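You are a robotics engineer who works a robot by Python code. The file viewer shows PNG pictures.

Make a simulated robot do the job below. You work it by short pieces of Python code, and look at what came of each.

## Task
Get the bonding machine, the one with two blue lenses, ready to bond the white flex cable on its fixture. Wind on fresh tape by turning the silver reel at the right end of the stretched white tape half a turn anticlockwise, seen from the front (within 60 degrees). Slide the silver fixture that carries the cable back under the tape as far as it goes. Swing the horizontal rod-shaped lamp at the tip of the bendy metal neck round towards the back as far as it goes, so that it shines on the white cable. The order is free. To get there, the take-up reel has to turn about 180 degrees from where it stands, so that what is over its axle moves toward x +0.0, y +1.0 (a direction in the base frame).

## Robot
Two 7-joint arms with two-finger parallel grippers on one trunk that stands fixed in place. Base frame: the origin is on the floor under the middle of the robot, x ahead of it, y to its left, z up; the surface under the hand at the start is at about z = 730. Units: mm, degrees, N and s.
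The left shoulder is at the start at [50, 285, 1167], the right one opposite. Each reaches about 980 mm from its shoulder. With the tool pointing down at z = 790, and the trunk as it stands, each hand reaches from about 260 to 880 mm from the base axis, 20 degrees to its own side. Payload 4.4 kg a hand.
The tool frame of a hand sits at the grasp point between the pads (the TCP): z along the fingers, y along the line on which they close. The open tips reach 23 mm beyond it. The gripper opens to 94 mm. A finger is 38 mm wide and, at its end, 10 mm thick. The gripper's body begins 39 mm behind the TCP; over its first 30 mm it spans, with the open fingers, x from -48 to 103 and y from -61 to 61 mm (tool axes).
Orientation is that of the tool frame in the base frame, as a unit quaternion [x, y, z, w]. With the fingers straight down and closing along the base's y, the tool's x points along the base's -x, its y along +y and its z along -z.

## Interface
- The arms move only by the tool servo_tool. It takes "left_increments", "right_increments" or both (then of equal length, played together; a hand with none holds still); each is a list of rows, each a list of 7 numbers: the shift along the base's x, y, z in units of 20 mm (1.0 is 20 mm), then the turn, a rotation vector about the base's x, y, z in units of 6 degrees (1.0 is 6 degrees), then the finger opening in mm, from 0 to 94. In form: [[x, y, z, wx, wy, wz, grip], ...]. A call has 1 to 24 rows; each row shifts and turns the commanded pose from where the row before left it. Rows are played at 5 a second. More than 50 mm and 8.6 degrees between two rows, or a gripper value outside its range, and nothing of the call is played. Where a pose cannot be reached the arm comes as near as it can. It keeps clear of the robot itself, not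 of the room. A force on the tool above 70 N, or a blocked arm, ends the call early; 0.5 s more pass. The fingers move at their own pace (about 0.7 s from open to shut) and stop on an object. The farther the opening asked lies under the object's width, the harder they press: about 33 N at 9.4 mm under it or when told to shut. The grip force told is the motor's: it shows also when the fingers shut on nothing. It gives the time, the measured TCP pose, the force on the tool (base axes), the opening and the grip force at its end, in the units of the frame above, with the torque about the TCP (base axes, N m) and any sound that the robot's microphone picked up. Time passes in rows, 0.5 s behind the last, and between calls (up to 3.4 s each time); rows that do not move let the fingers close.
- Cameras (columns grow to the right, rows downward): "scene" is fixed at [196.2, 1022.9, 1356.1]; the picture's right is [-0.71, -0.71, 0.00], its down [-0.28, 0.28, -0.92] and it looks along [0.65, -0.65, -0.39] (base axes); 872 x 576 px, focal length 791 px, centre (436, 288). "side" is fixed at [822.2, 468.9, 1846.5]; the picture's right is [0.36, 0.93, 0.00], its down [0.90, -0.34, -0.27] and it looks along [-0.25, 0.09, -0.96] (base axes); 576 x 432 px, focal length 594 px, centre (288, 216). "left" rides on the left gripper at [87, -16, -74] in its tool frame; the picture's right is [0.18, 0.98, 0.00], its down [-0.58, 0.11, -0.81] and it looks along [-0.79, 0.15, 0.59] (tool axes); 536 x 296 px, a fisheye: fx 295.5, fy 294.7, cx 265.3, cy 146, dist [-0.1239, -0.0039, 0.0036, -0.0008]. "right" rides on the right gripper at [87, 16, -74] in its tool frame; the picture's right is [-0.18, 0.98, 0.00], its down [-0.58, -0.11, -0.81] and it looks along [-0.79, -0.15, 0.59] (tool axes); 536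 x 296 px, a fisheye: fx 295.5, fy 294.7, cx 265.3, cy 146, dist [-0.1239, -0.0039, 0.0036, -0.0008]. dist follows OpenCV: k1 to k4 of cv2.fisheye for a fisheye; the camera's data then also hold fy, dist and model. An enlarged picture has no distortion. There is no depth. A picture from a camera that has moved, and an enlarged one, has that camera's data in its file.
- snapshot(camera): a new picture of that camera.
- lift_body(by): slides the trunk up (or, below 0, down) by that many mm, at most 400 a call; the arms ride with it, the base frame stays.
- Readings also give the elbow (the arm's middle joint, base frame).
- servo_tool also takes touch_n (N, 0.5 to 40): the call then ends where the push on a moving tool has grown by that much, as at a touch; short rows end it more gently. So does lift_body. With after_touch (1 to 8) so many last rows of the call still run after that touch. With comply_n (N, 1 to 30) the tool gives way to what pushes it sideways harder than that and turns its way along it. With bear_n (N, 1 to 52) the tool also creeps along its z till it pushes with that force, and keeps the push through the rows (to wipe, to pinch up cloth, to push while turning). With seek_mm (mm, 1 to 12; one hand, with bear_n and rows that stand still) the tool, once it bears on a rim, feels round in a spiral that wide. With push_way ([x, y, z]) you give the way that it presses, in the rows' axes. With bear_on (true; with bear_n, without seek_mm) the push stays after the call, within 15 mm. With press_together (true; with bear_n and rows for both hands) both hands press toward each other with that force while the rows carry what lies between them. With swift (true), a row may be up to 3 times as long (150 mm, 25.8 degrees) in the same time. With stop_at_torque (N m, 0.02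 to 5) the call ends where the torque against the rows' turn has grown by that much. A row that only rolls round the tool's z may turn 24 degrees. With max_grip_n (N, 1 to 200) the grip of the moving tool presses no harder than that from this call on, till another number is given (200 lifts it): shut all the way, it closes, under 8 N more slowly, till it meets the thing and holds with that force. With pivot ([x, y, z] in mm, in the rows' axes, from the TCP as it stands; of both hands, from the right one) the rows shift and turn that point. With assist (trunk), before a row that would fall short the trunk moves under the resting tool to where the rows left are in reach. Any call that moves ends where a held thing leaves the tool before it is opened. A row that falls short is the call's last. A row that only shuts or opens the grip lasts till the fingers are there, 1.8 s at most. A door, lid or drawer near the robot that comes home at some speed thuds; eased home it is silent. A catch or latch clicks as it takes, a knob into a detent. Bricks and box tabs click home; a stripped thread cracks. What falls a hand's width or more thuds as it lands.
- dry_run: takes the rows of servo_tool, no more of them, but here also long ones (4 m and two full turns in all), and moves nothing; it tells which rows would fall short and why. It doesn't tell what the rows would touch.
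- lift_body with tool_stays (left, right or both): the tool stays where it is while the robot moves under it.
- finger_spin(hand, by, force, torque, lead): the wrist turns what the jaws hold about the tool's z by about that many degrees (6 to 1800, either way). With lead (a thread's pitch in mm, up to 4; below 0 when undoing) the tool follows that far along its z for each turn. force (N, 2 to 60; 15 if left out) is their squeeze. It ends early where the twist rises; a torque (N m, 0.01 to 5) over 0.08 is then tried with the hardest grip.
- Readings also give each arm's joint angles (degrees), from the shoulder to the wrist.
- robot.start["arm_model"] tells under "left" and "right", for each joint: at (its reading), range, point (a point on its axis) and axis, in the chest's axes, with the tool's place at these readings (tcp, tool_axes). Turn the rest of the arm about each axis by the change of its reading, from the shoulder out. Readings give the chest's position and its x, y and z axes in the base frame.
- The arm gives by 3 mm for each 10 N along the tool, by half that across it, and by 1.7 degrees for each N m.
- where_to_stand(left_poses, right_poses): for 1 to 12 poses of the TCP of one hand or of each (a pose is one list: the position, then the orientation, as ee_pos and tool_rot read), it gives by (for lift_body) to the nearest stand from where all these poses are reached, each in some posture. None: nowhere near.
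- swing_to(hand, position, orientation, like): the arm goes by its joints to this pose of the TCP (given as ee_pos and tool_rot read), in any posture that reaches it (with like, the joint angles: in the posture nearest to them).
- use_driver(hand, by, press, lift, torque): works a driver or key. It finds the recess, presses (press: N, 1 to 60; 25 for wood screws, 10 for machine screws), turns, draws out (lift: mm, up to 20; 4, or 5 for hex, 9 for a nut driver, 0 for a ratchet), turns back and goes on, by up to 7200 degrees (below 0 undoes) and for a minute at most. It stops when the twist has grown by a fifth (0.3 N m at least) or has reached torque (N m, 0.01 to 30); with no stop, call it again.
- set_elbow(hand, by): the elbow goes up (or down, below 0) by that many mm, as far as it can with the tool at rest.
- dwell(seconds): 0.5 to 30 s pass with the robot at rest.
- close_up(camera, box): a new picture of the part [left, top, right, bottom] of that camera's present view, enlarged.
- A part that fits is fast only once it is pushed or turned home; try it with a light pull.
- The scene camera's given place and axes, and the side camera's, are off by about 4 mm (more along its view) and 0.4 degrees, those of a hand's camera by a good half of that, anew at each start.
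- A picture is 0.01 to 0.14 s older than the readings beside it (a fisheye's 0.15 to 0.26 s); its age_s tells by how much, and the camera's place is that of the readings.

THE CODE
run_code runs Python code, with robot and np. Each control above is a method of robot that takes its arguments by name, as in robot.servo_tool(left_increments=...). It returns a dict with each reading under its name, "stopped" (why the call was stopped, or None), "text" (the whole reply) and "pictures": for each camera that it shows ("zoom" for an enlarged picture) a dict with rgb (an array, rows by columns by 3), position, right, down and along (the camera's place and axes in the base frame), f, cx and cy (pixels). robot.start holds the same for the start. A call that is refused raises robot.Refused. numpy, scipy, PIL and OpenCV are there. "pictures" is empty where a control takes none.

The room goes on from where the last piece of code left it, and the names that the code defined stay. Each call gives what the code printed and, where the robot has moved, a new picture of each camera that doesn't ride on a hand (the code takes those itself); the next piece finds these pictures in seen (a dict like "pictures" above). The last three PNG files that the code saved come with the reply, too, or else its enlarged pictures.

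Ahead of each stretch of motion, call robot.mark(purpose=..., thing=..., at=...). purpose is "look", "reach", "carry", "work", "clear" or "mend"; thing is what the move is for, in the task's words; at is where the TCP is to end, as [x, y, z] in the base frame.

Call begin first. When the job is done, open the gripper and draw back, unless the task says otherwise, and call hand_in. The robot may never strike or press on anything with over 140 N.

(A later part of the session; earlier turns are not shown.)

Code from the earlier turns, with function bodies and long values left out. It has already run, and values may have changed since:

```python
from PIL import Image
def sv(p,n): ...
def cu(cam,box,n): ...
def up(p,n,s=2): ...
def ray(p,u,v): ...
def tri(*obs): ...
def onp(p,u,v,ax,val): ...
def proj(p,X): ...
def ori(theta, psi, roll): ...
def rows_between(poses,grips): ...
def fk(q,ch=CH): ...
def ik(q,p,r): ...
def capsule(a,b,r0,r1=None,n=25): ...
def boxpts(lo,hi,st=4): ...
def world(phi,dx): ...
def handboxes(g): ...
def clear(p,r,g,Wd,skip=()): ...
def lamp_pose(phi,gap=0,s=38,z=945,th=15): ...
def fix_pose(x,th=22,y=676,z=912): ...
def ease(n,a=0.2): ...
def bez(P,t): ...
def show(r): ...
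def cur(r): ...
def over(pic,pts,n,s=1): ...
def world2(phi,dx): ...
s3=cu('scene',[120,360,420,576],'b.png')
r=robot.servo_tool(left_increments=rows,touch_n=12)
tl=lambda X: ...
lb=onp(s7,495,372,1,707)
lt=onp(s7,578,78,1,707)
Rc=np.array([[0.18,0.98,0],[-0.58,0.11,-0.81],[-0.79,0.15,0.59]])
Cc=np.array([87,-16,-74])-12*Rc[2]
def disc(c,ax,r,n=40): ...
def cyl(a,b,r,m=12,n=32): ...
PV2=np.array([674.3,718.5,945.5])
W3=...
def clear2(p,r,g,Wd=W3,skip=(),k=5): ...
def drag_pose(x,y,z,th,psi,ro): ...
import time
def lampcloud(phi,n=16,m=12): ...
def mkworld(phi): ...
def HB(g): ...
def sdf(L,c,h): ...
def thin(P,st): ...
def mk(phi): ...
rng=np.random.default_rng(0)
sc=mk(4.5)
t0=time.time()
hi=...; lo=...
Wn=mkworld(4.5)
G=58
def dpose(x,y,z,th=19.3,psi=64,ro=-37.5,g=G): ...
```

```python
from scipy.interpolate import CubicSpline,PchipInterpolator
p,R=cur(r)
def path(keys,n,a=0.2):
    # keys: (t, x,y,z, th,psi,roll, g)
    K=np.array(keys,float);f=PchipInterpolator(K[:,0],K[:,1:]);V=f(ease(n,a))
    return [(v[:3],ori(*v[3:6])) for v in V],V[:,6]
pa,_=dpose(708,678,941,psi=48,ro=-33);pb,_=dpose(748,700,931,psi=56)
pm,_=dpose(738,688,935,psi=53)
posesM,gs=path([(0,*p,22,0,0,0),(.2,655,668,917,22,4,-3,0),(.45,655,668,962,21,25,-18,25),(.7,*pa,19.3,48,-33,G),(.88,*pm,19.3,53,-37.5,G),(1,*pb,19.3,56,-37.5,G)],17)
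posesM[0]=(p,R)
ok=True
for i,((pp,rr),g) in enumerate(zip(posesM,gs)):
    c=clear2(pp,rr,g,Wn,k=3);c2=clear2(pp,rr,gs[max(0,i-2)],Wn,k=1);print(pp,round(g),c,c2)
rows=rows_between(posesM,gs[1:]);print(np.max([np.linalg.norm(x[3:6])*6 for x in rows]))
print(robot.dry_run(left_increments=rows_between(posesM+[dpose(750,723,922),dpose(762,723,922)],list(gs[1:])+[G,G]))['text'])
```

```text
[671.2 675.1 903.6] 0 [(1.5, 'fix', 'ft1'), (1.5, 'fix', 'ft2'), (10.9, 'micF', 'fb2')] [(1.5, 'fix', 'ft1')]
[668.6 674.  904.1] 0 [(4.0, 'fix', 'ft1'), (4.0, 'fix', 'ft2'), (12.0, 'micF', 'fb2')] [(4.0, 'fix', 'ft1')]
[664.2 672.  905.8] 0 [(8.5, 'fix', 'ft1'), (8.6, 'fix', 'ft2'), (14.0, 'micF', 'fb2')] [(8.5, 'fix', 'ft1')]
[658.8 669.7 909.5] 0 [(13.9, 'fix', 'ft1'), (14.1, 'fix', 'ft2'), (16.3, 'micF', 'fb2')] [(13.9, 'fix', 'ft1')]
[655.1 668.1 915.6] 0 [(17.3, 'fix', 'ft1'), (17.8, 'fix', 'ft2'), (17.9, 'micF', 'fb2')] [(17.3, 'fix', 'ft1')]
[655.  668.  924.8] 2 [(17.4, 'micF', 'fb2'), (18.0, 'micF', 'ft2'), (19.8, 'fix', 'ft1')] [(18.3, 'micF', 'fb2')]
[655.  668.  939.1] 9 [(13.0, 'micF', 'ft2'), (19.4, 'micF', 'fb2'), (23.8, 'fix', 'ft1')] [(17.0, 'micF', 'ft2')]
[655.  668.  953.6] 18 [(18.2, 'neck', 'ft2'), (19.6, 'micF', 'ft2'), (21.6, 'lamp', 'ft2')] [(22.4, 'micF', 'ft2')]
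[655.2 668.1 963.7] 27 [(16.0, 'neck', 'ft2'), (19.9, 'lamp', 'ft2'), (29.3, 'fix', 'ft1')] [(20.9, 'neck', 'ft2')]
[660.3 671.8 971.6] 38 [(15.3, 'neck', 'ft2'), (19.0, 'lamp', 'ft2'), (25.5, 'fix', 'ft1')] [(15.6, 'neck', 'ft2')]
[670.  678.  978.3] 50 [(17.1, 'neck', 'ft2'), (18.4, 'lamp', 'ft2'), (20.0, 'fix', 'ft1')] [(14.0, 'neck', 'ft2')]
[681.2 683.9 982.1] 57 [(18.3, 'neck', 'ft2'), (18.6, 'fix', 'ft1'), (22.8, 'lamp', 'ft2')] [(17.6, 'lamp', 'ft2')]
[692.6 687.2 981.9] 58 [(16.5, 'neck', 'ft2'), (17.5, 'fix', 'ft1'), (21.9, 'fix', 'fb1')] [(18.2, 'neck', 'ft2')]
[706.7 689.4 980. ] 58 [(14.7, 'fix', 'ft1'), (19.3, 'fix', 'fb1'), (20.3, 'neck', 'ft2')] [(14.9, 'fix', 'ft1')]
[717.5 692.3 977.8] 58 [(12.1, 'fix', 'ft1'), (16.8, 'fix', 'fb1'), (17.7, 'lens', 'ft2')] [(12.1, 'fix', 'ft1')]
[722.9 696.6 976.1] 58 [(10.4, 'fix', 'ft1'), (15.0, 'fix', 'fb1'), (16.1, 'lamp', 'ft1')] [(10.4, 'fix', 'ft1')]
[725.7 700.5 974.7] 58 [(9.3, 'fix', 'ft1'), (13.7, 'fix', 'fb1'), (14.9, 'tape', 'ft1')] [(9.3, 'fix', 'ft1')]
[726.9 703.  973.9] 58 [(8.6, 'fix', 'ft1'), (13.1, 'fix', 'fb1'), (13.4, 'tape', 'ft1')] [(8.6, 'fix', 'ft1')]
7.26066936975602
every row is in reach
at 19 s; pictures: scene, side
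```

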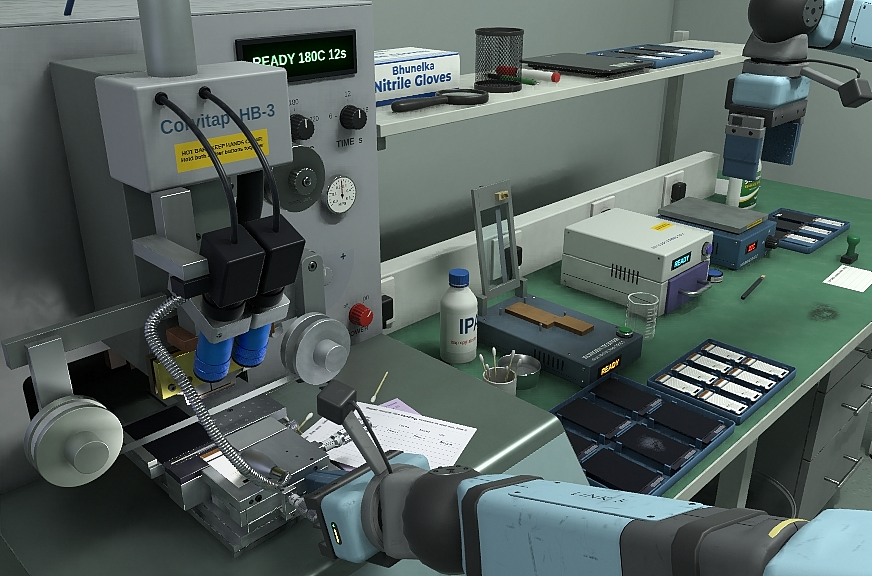

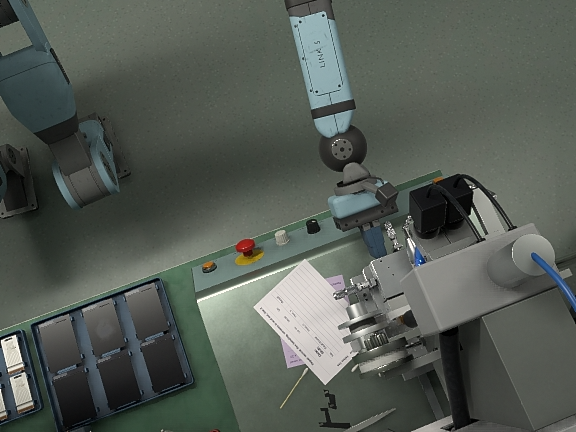

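```python
gs2=np.where(gs<12,0,gs);gs2=np.where(gs2>54,G,gs2)
robot.mark(purpose='mend',thing='white flex cable',at=[float(x) for x in pb])
r=robot.servo_tool(left_increments=rows_between(posesM,gs2[1:]));show(r);cmd=posesM[-1];print(cmd[0],cmd[1].as_quat().round(3).tolist())
L5=robot.snapshot(camera='left')['pictures']['left'];up(L5,'a.png');s9=cu('scene',[140,300,440,520],'b.png');d9=cu('side',[310,210,460,350],'c.png')
```

```text
{'stopped': None, 'time': 22.5, 'left_ee_pos': [728.1, 701.8, 976.2], 'left_tool_rot': [0.805, 0.133, 0.398, -0.421], 'left_contact_force': [-0.3, 0.0, 0.1], 'left_torque': [-0.01, 0.0, 0.0], 'left_opening': 58.1, 'left_grip_force': 0.1, 'left_joint angles': [89.3, 61.1, -108.9, 75.2, 17.8, -65.0, -114.8], 'left_elbow': [269.2, 643.5, 1158.4], "left joints allow a turn about the tool's z of": [70.0, -360.0], 'chest position': [0.6, -0.4, 1168.3]}
[726.9 703.  973.9] [0.805, 0.131, 0.396, -0.421]
b.png (576, 872, 3) {'position': array([ 196.2, 1022.9, 1356.1]), 'right': array([-0.7, -0.7,  0. ]), 'down': array([-0.3,  0.3, -0.9]), 'along': array([ 0.6, -0.7, -0.4]), 'f': 2071.7, 'cx': 818.3, 'cy': -31.4, 'age_s': 0.062}
c.png (432, 576, 3) {'position': array([ 822.2,  468.9, 1846.5]), 'right': array([0.4, 0.9, 0. ]), 'down': array([ 0.9, -0.3, -0.3]), 'along': array([-0.2,  0.1, -1. ]), 'f': 1831.2, 'cx': -11.3, 'cy': 18.5, 'age_s': 0.099}
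at 23 s; pictures: scene, side, a.png, b.png, c.png
```

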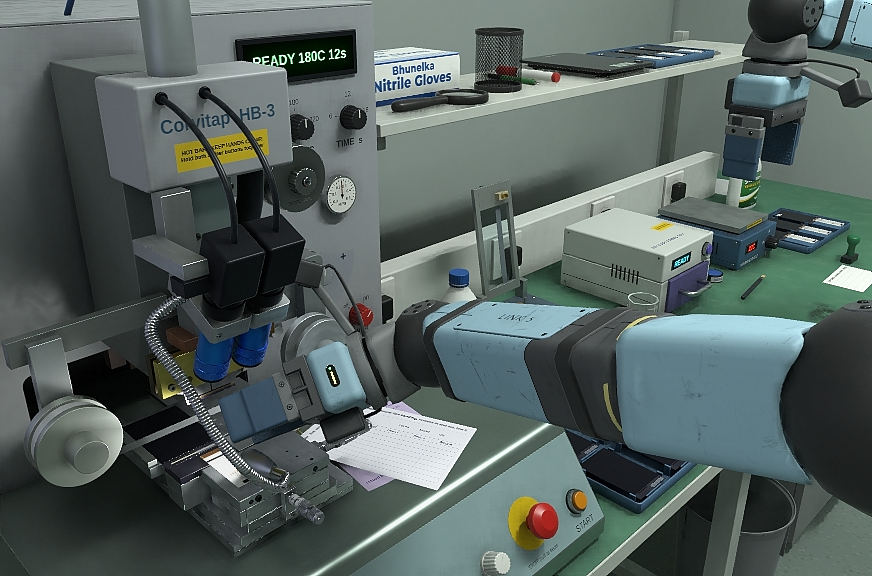

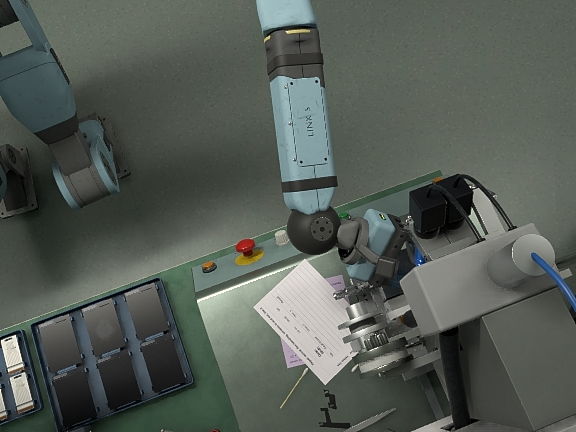

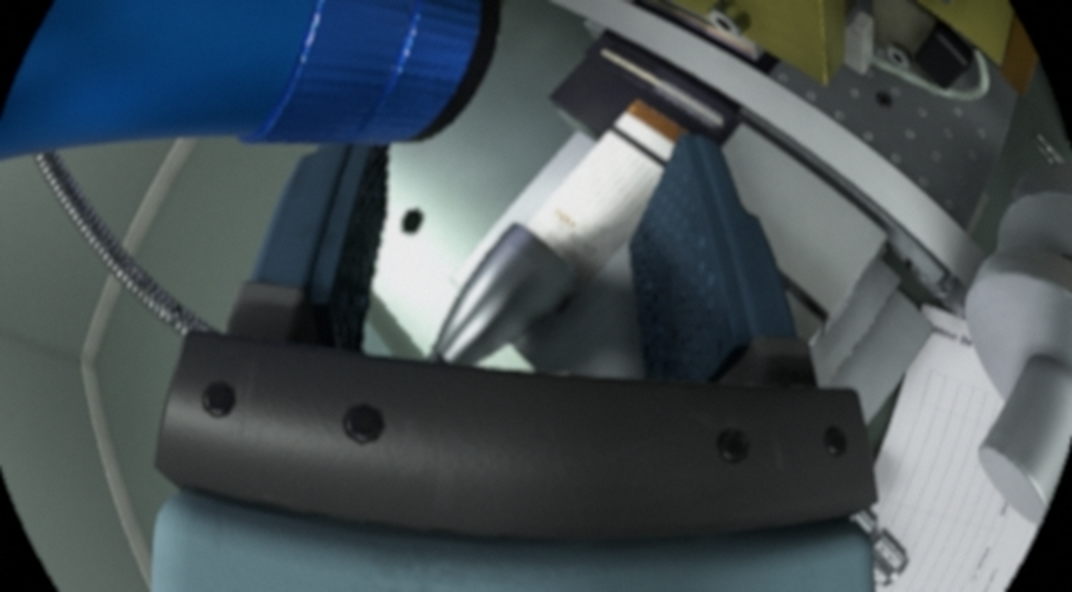

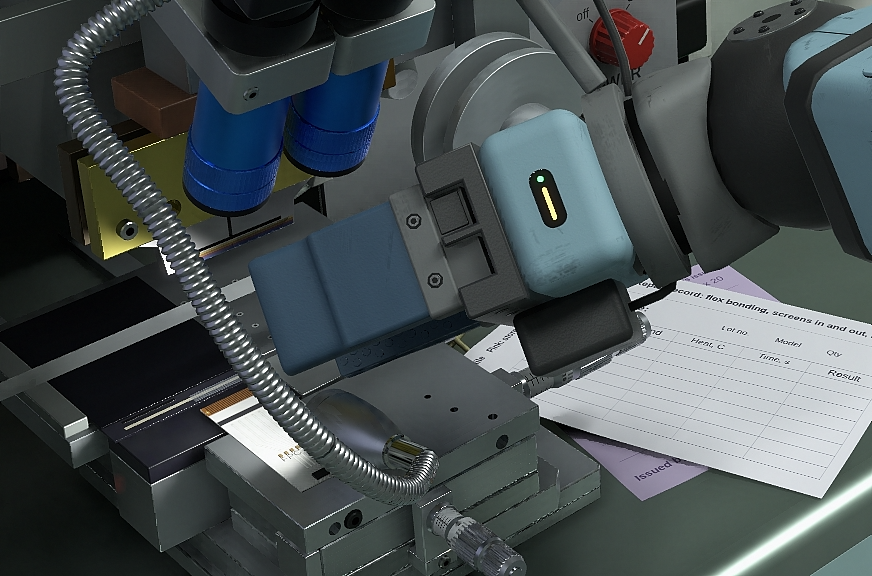

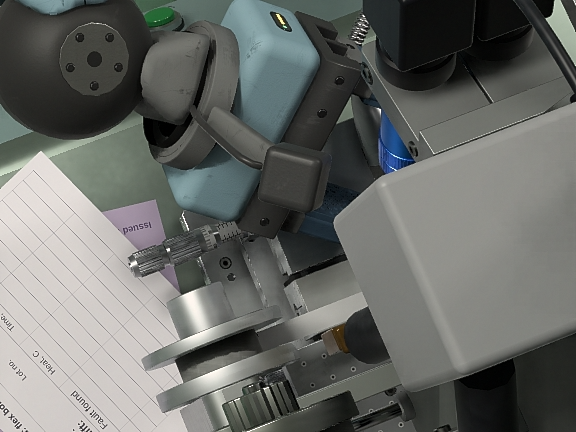

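```python
p,R=cur(r)
cab=[[719.3,743,921.5],[719.3,714.5,921.5],[785.5,743,921.5],[785.5,714.5,921.5]]
pts=np.r_[disc(lb,lt-lb,15,24)[:,:3],lampcloud(4.5)[-16:,:3],disc((758.5,597,978.5),(1,0,0),14,16)[:,:3],cab,[[786,y,959] for y in range(630,780,15)],[p+R.apply([a,b,23]) for a in(-19,19) for b in (29,39,-29,-39)]]
over(L5,pts,'a.png',3)
l9=cu('left',[200,0,400,190],'b.png');over(l9,pts,'b.png',2)
```

```text
b.png (536, 536, 3) {'position': array([ 738.1,  643.3, 1074.8]), 'right': array([ 0.7, -0.6, -0.4]), 'down': array([-0.7, -0.6, -0.2]), 'along': array([-0.1,  0.5, -0.9]), 'f': 629.4, 'cx': 162.4, 'cy': 417.9, 'age_s': 0.213}
at 23 s; pictures: a.png, b.png
```

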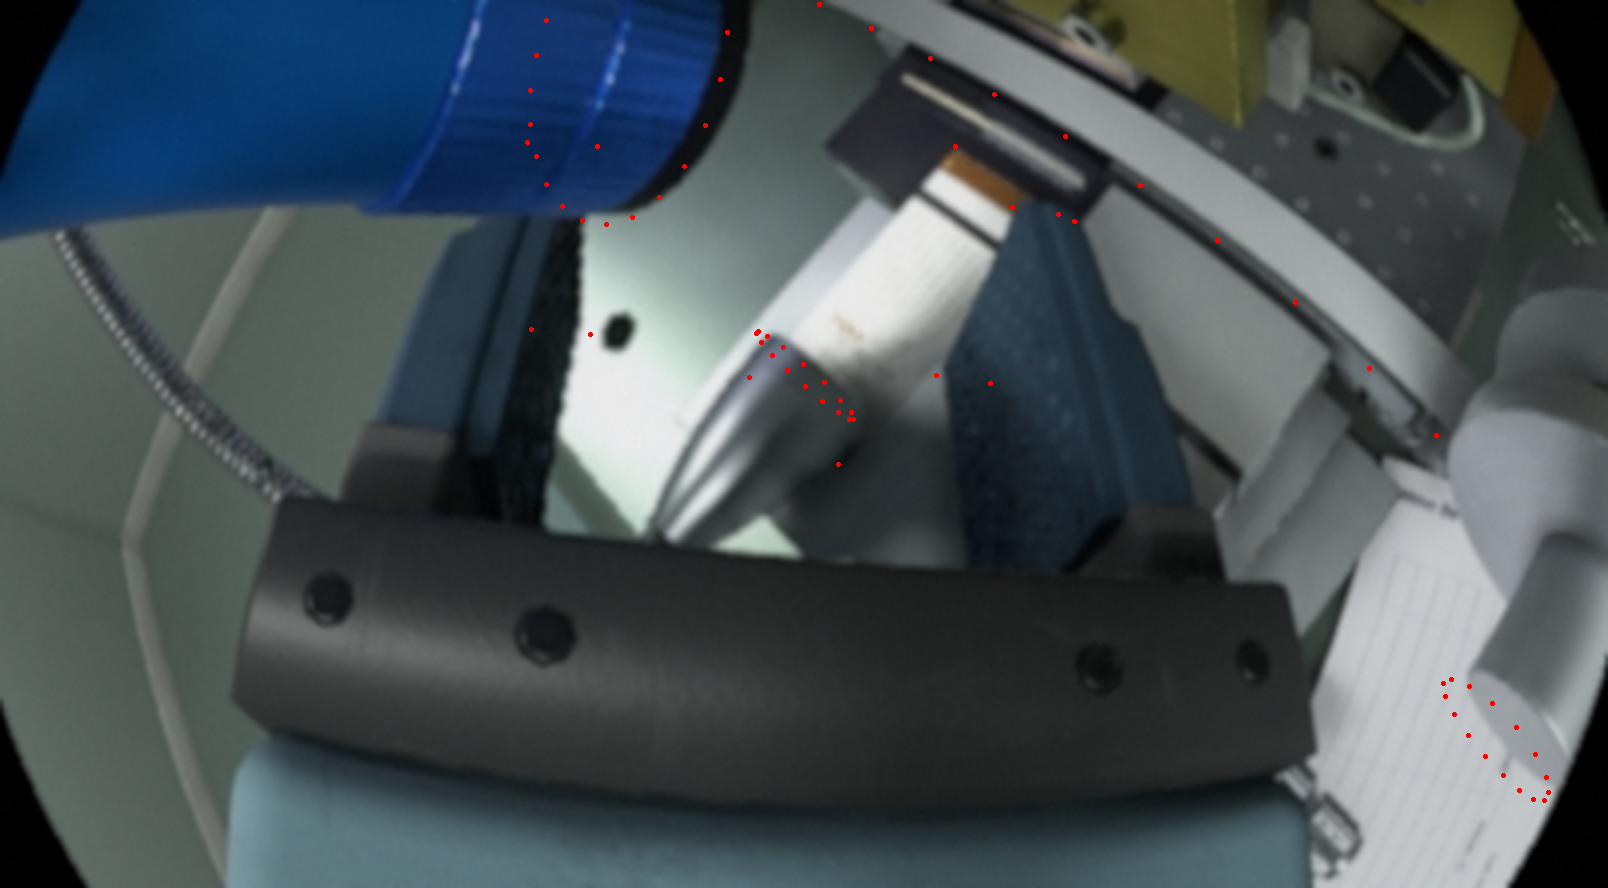

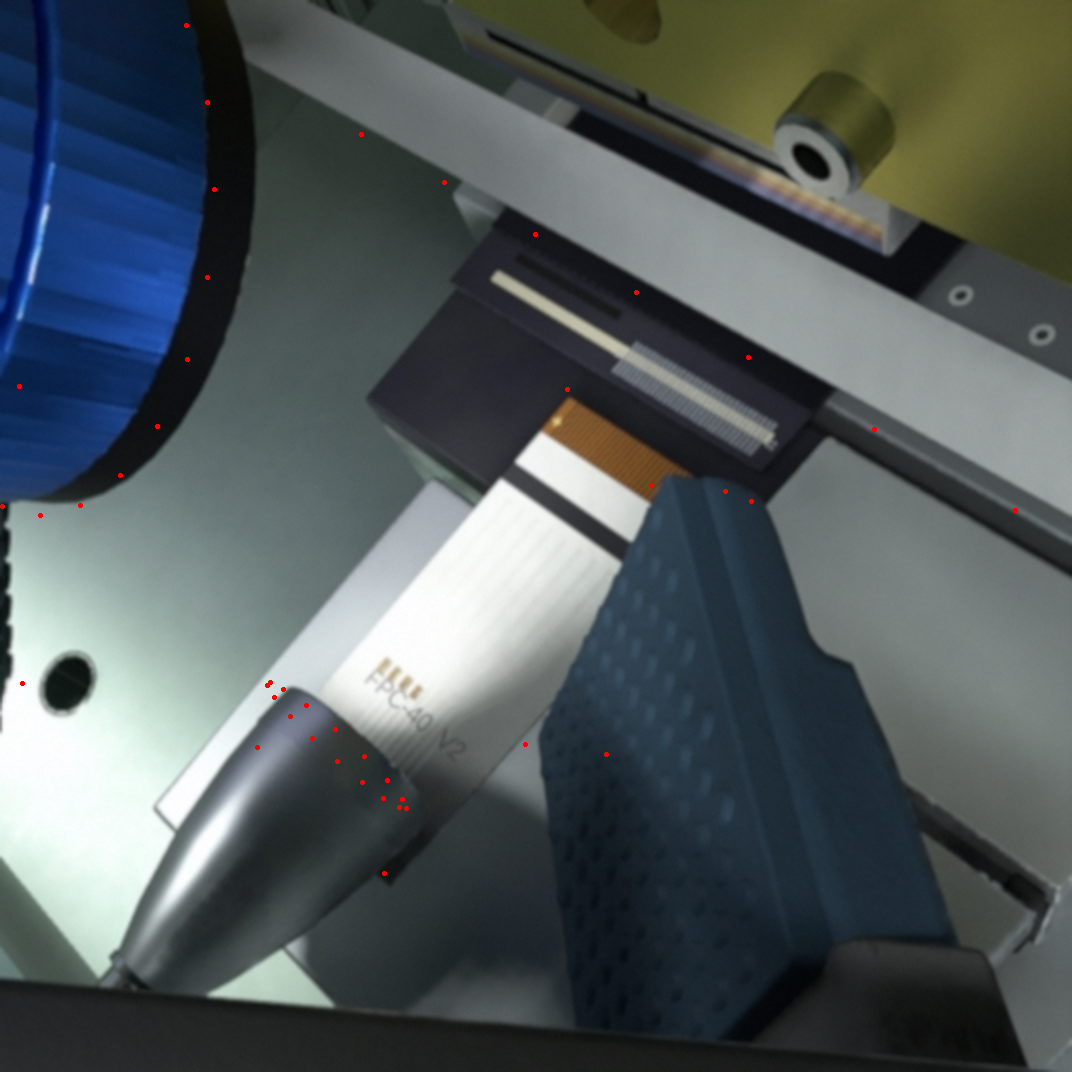

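```python
keys=[(750,703,932.5,57),(750.5,708,931,59),(751,713,929,61),(751,717.5,927,62.7),(751,720.5,925.5,63.7),(751,722,924,64)]+[(751,722,z,64) for z in np.arange(923.4,915,-0.6)]
poses=[(p,R)]+[dpose(x,y,z,psi=ps) for x,y,z,ps in keys]
print(len(poses),[clear2(pp,rr,G,Wn,skip=[('fix','f')],k=2) for pp,rr in (poses[4],poses[6],poses[-1])])
robot.mark(purpose='mend',thing='white flex cable',at=[float(x) for x in dpose(751,722,921)[0]])
r=robot.servo_tool(left_increments=rows_between(poses,[G]*24),touch_n=2);show(r)
p,R=cur(r);print('corner',p+R.apply([-18,G/2+9,23]))
L6=robot.snapshot(camera='left')['pictures']['left'];up(L6,'a.png');s10=cu('scene',[160,400,320,506],'b.png');d10=cu('side',[310,210,460,350],'c.png')
```

```text
21 [[(9.0, 'lamp', 'ft1'), (10.1, 'lamp', 'fb1')], [(7.3, 'lamp', 'fb1'), (7.4, 'lens', 'cam')], [(2.1, 'fix', 'rail'), (6.1, 'micR', 'rail')]]
{'stopped': "stopped in row 9 (left hand): the force on the tool changed by as much as was asked; the commanded pose now lies on the row's line, as far along as the tool got", 'time': 24.9, 'left_ee_pos': [729.7, 723.2, 966.6], 'left_tool_rot': [0.796, 0.184, 0.365, -0.446], 'left_contact_force': [1.0, 0.2, 0.2], 'left_torque': [0.0, -0.04, 0.01], 'left_opening': 58.0, 'left_grip_force': 0.1, 'left_joint angles': [87.5, 58.2, -108.1, 69.0, 20.5, -69.0, -113.9], 'left_elbow': [289.0, 631.7, 1148.5], "left joints allow a turn about the tool's z of": [70.0, -360.0], 'chest position': [0.5, -0.7, 1168.3]}
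corner [750.8 722.9 923.6]
b.png (576, 872, 3) {'position': array([ 196.2, 1022.9, 1356.1]), 'right': array([-0.7, -0.7,  0. ]), 'down': array([-0.3,  0.3, -0.9]), 'along': array([ 0.6, -0.7, -0.4]), 'f': 4299.8, 'cx': 1501.1, 'cy': -608.6, 'age_s': 0.124}
c.png (432, 576, 3) {'position': array([ 822.2,  468.9, 1846.5]), 'right': array([0.4, 0.9, 0. ]), 'down': array([ 0.9, -0.3, -0.3]), 'along': array([-0.2,  0.1, -1. ]), 'f': 1831.2, 'cx': -11.3, 'cy': 18.5, 'age_s': 0.094}
at 25 s; pictures: scene, side, a.png, b.png, c.png
```

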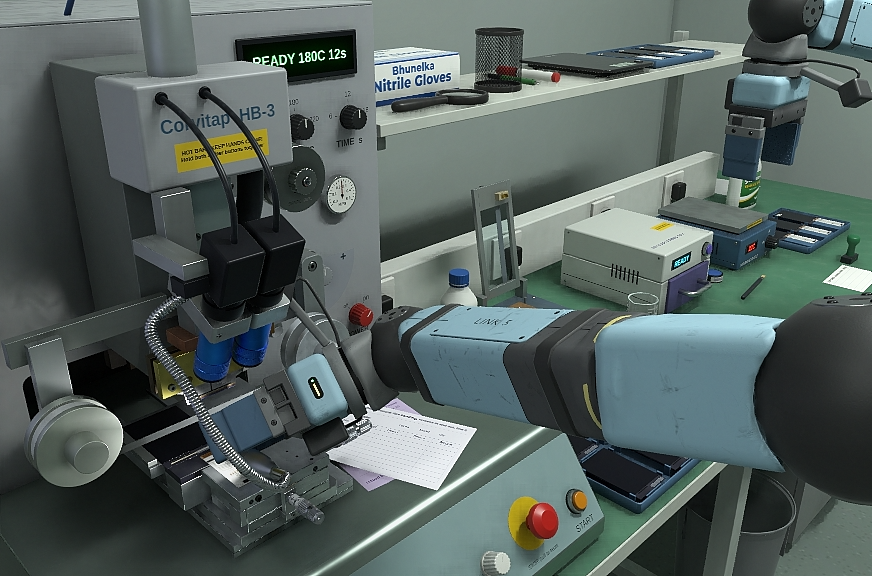

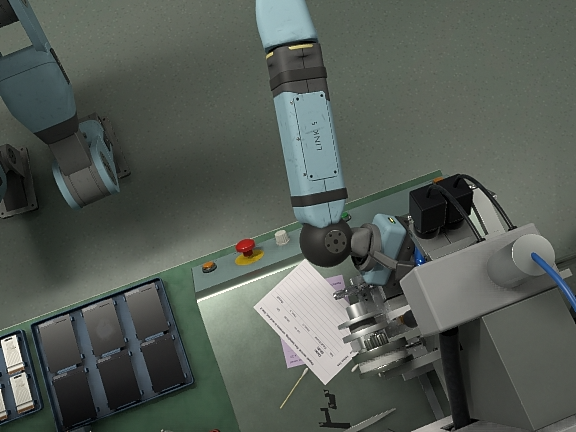

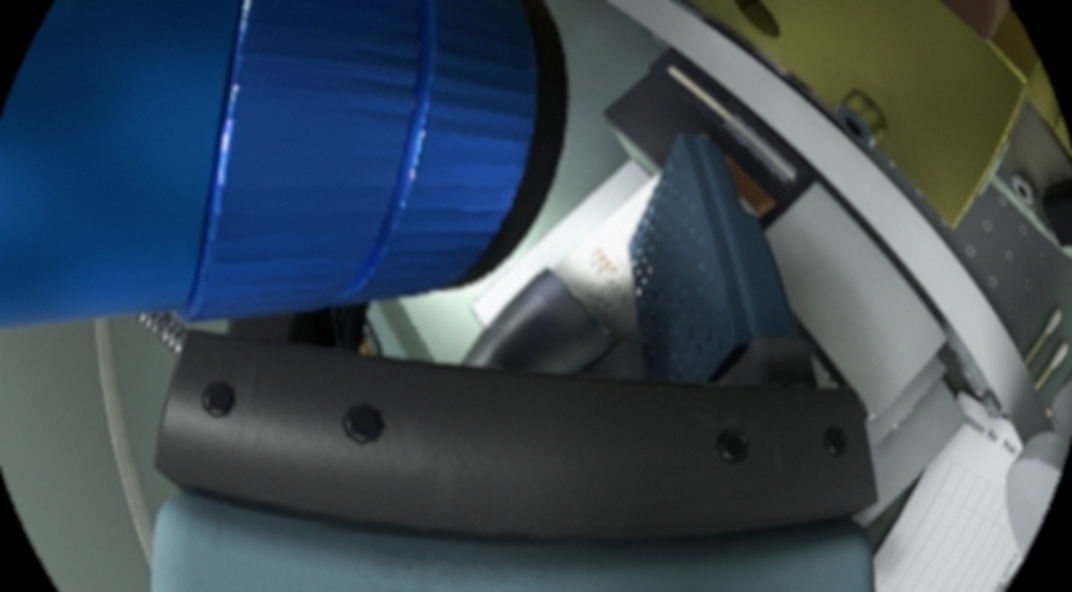

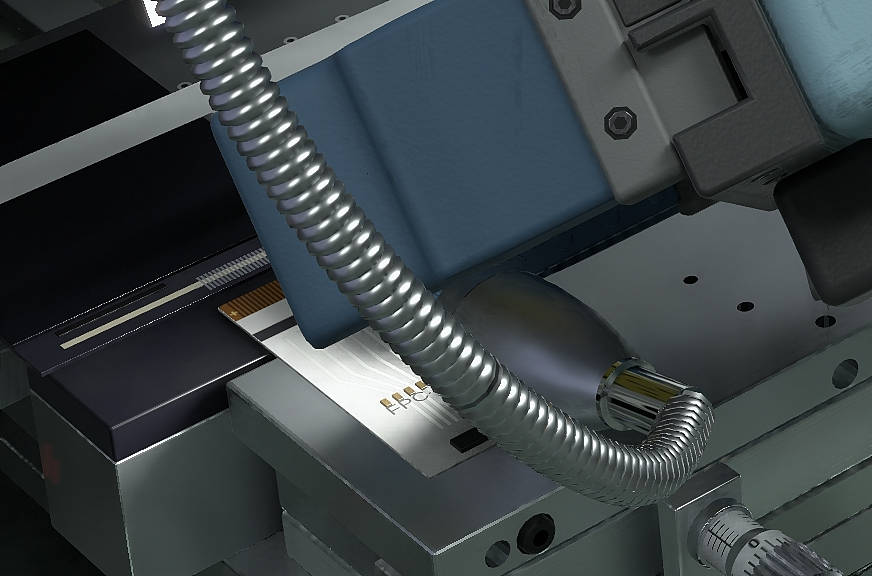

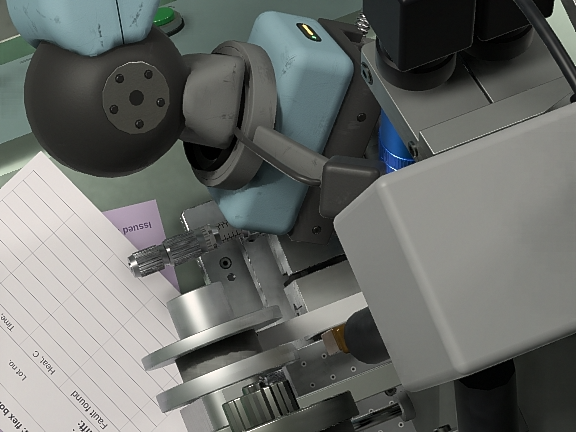

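```python
robot.mark(purpose='mend',thing='white flex cable',at=[float(p[0]+6),float(p[1]),float(p[2])])
r=robot.servo_tool(left_increments=[[0,0,0,0,0,0,G]]*2+[[1/20,0,0,0,0,0,G]]*6,bear_n=3,push_way=[0,0,-1]);show(r);print(r['text'][-300:])
p,R=cur(r);print('corner',p+R.apply([-18,G/2+9,23]))
l7=cu('left',[220,20,420,200],'a.png');s11=cu('scene',[160,400,320,506],'b.png');d11=cu('side',[310,210,460,350],'c.png')
```

```text
{'stopped': None, 'time': 26.7, 'left_ee_pos': [734.5, 722.9, 966.0], 'left_tool_rot': [0.797, 0.185, 0.363, -0.447], 'left_contact_force': [-0.5, 0.1, 1.8], 'left_torque': [-0.02, -0.01, 0.0], 'left_opening': 57.8, 'left_grip_force': 0.1, 'left_joint angles': [87.3, 57.4, -108.0, 67.7, 20.8, -68.5, -114.2], 'left_elbow': [293.5, 629.5, 1151.5], "left joints allow a turn about the tool's z of": [70.0, -360.0], 'chest position': [0.2, -0.8, 1168.3]}
 5.1, -81.2, 79.7, -85.5, 100.2, -104.5]
right_elbow: [469.0, -301.8, 1216.1]
left joints allow a turn about the tool's z of: [70.0, -360.0]
trunk travel left (down, up): [-246.0, 317.0]
chest position: [0.2, -0.8, 1168.3]
chest axes: [[1.0, 0.0, 0.0004], [0.0, 1.0, 0.0004], [-0.0004, -0.0004, 1.0]]
corner [755.5 722.7 922.9]
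a.png (536, 536, 3) {'position': array([ 753.2,  665.9, 1063.6]), 'right': array([ 0.7, -0.5, -0.4]), 'down': array([-0.7, -0.7, -0.2]), 'along': array([-0.2,  0.4, -0.9]), 'f': 627.8, 'cx': 106.6, 'cy': 375.2, 'age_s': 0.216}
b.png (576, 872, 3) {'position': array([ 196.2, 1022.9, 1356.1]), 'right': array([-0.7, -0.7,  0. ]), 'down': array([-0.3,  0.3, -0.9]), 'along': array([ 0.6, -0.7, -0.4]), 'f': 4299.8, 'cx': 1501.1, 'cy': -608.6, 'age_s': 0.099}
c.png (432, 576, 3) {'position': array([ 822.2,  468.9, 1846.5]), 'right': array([0.4, 0.9, 0. ]), 'down': array([ 0.9, -0.3, -0.3]), 'along': array([-0.2,  0.1, -1. ]), 'f': 1831.2, 'cx': -11.3, 'cy': 18.5, 'age_s': 0.069}
at 27 s; pictures: scene, side, a.png, b.png, c.png
```

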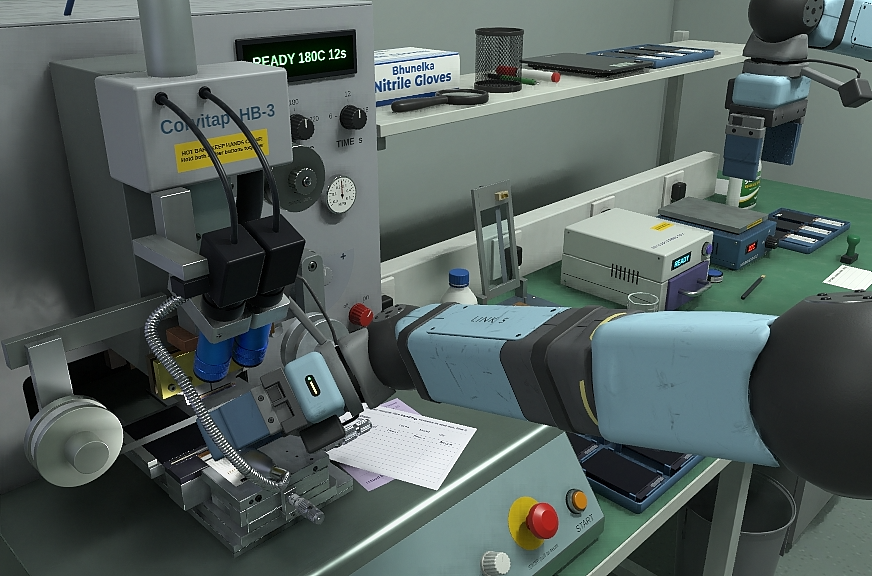

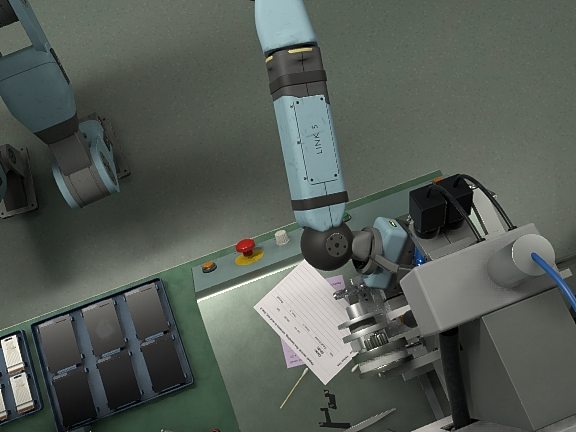

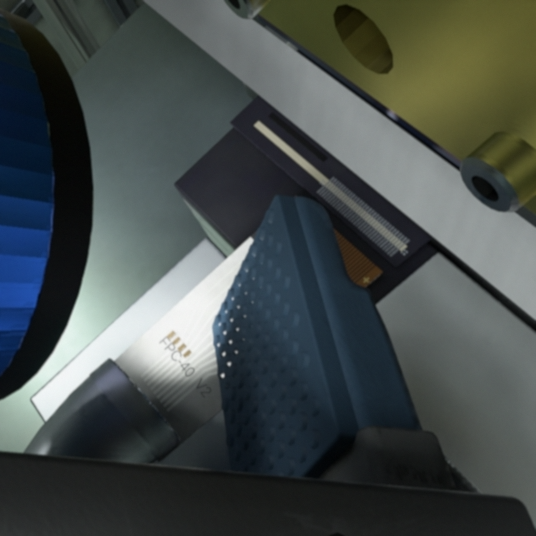

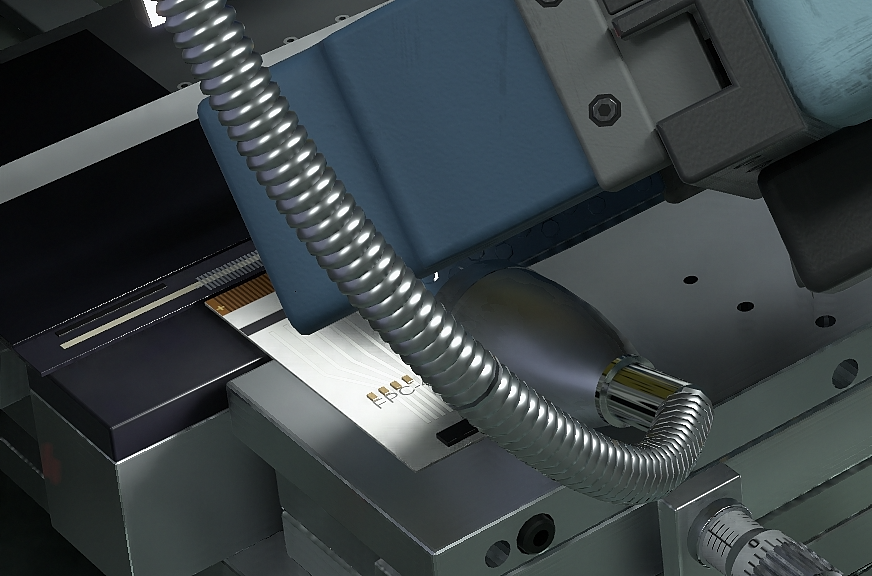

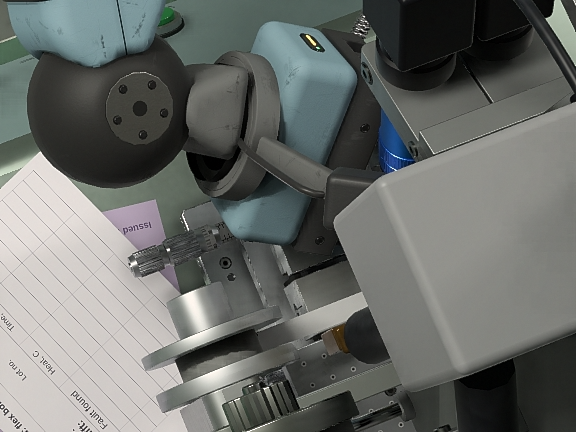

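```python
print('before',onp(s10,218,308,2,922),onp(s10,428,478,2,922))
print('now',onp(s11,204,300,2,922),onp(s11,414,471,2,922))
A=np.asarray(s10['rgb']).astype(float).mean(2);B=np.asarray(s11['rgb']).astype(float).mean(2)
Image.fromarray(np.clip(np.dstack([A,B,B])*1.5,0,255).astype(np.uint8)).crop((160,230,760,560)).resize((1500,825),Image.LANCZOS).save('a.png')
```

```text
before [785.1 743.3 922. ] [719.4 743.2 922. ]
now [788.9 743.8 922. ] [722.5 743.8 922. ]
at 27 s; pictures: a.png
```

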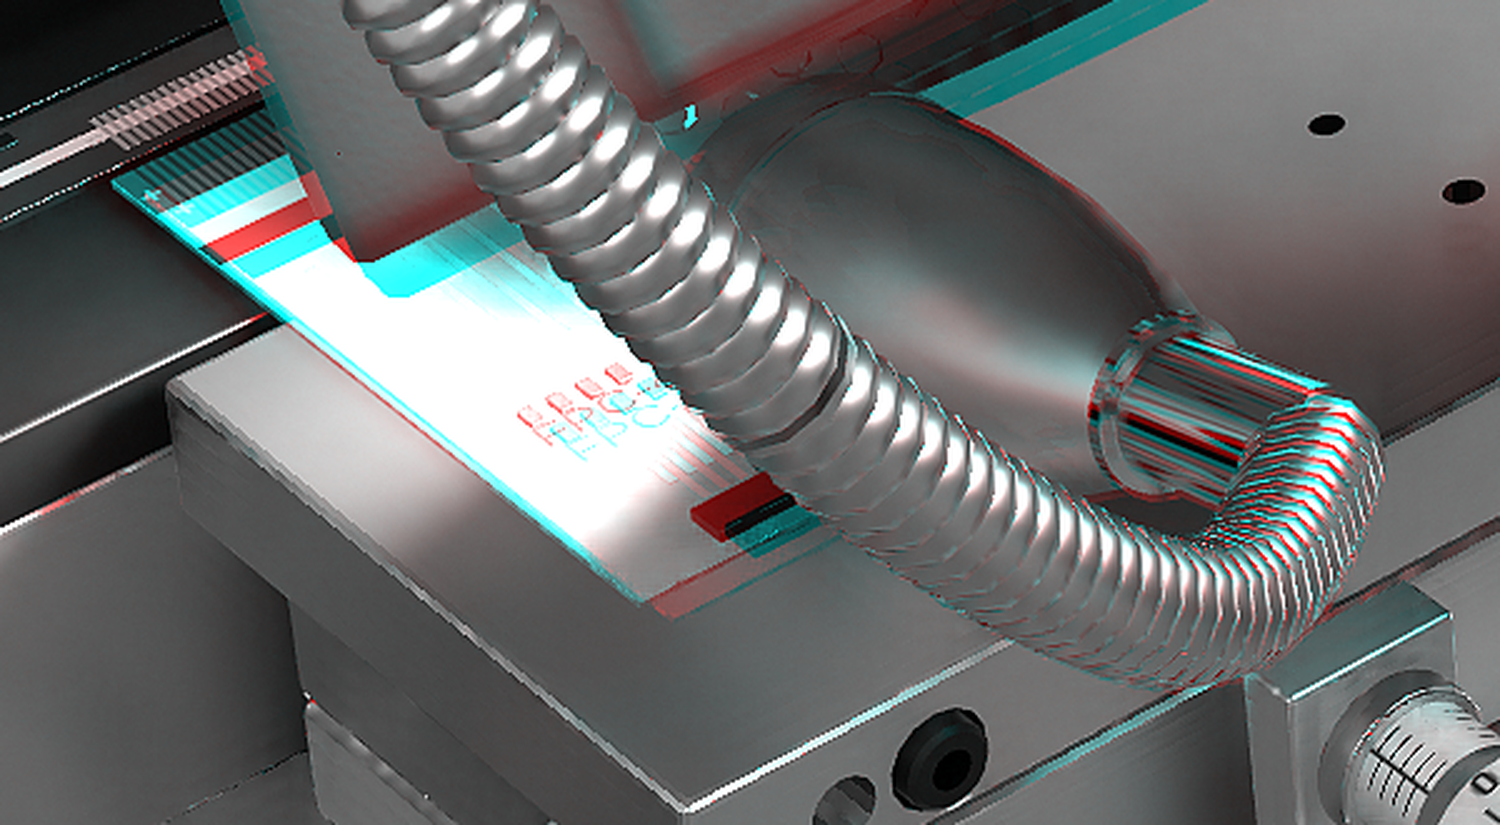

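```python
print(clear2(p+[8.6,-1,0],R,G,Wn,skip=[('fix','f')],k=6))
robot.mark(purpose='mend',thing='white flex cable',at=[float(p[0]+8.4),float(p[1]-0.8),float(p[2])])
r=robot.servo_tool(left_increments=[[0,0,0,0,0,0,G]]+[[1.05/20,-0.1/20,0,0,0,0,G]]*8,bear_n=3,push_way=[0,0,-1]);show(r)
p,R=cur(r);print('corner',p+R.apply([-18,G/2+9,23]))
l8=cu('left',[220,20,420,200],'a.png');s12=cu('scene',[160,400,320,506],'b.png');d12=cu('side',[310,210,460,350],'c.png')
```

```text
[(3.8, 'tape', 'ft1'), (4.0, 'bar', 'rail'), (4.3, 'tape', 'fb1'), (4.9, 'lens', 'rail'), (6.7, 'hub', 'box'), (7.7, 'fix', 'rail')]
{'stopped': None, 'time': 28.9, 'left_ee_pos': [745.2, 722.8, 966.2], 'left_tool_rot': [0.796, 0.185, 0.364, -0.447], 'left_contact_force': [0.0, 0.1, 1.4], 'left_torque': [0.01, 0.0, 0.02], 'left_opening': 57.8, 'left_grip_force': 0.0, 'left_joint angles': [87.0, 56.0, -107.7, 65.5, 21.1, -67.8, -114.6], 'left_elbow': [300.2, 622.8, 1149.8], "left joints allow a turn about the tool's z of": [70.0, -360.0], 'chest position': [0.3, -0.8, 1168.3]}
corner [766.3 722.6 923.2]
a.png (536, 536, 3) {'position': array([ 762. ,  665.9, 1063.7]), 'right': array([ 0.7, -0.5, -0.4]), 'down': array([-0.7, -0.7, -0.2]), 'along': array([-0.2,  0.4, -0.9]), 'f': 627.8, 'cx': 106.6, 'cy': 375.2, 'age_s': 0.206}
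b.png (576, 872, 3) {'position': array([ 196.2, 1022.9, 1356.1]), 'right': array([-0.7, -0.7,  0. ]), 'down': array([-0.3,  0.3, -0.9]), 'along': array([ 0.6, -0.7, -0.4]), 'f': 4299.8, 'cx': 1501.1, 'cy': -608.6, 'age_s': 0.089}
c.png (432, 576, 3) {'position': array([ 822.2,  468.9, 1846.5]), 'right': array([0.4, 0.9, 0. ]), 'down': array([ 0.9, -0.3, -0.3]), 'along': array([-0.2,  0.1, -1. ]), 'f': 1831.2, 'cx': -11.3, 'cy': 18.5, 'age_s': 0.125}
at 29 s; pictures: scene, side, a.png, b.png, c.png
```

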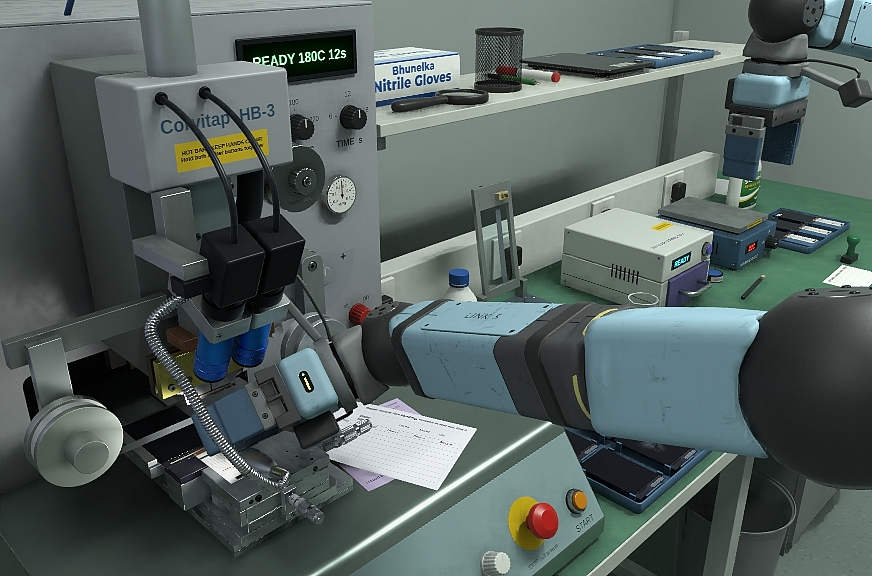

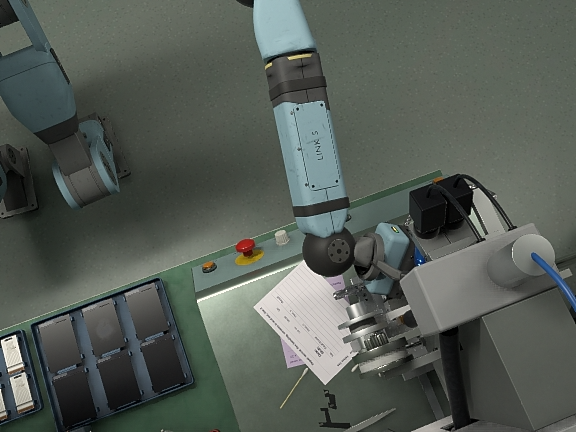

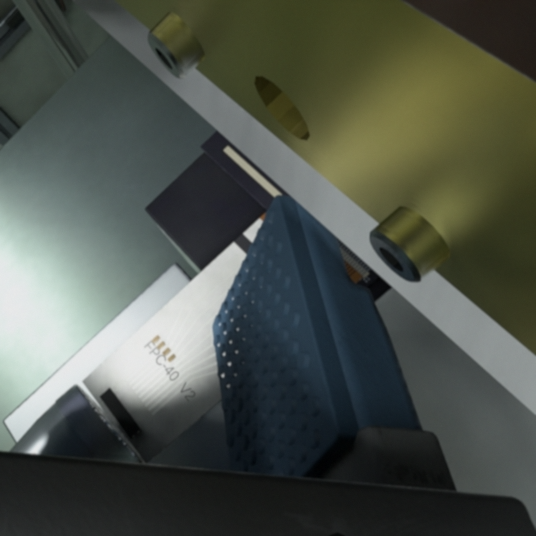

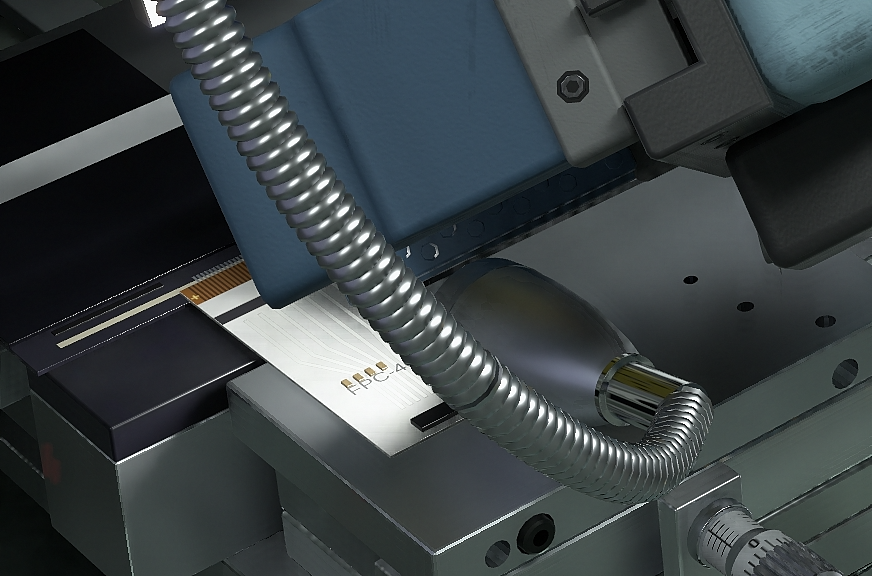

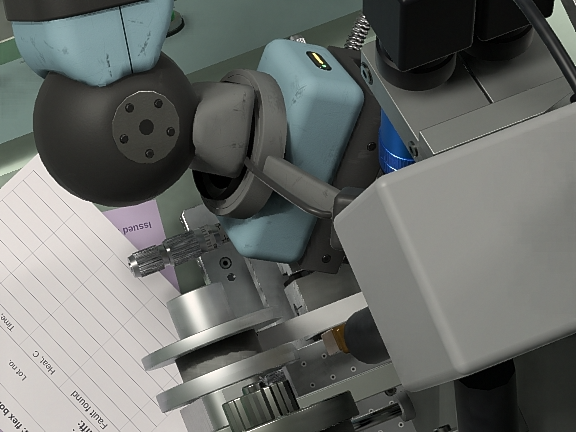

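```python
print('now',onp(s12,178,292,2,922),onp(s12,391,457,2,922))
print('screen',onp(s11,60,344,2,921.5),onp(s12,56,342,2,921.5))
A=np.asarray(s10['rgb']).astype(float).mean(2);B=np.asarray(s12['rgb']).astype(float).mean(2)
Image.fromarray(np.clip(np.dstack([A,B,B])*1.8,0,255).astype(np.uint8)).crop((0,180,760,560)).resize((1520,760),Image.LANCZOS).save('a.png')
s13=cu('scene',[165,430,255,490],'b.png')
print(clear2(p,R,G,Wn,skip=[('fix','f')],k=6))
Image.fromarray(np.asarray(s3['rgb']).astype(np.uint8)).crop((200,220,440,380)).resize((872,581),Image.LANCZOS).save('c.png')
```

```text
now [794.1 745.7 922. ] [728.3 744.5 922. ]
screen [795.4 767.1 921.5] [796.4 767.3 921.5]
b.png (576, 872, 3) {'position': array([ 196.2, 1022.9, 1356.1]), 'right': array([-0.7, -0.7,  0. ]), 'down': array([-0.3,  0.3, -0.9]), 'along': array([ 0.6, -0.7, -0.4]), 'f': 7596.2, 'cx': 2605.6, 'cy': -1363.2, 'age_s': 0.089}
[(2.1, 'tape', 'ft1'), (2.3, 'bar', 'rail'), (2.3, 'tape', 'fb1'), (3.3, 'lens', 'rail'), (6.2, 'hub', 'box'), (8.3, 'fix', 'rail')]
at 29 s; pictures: a.png, b.png, c.png
```

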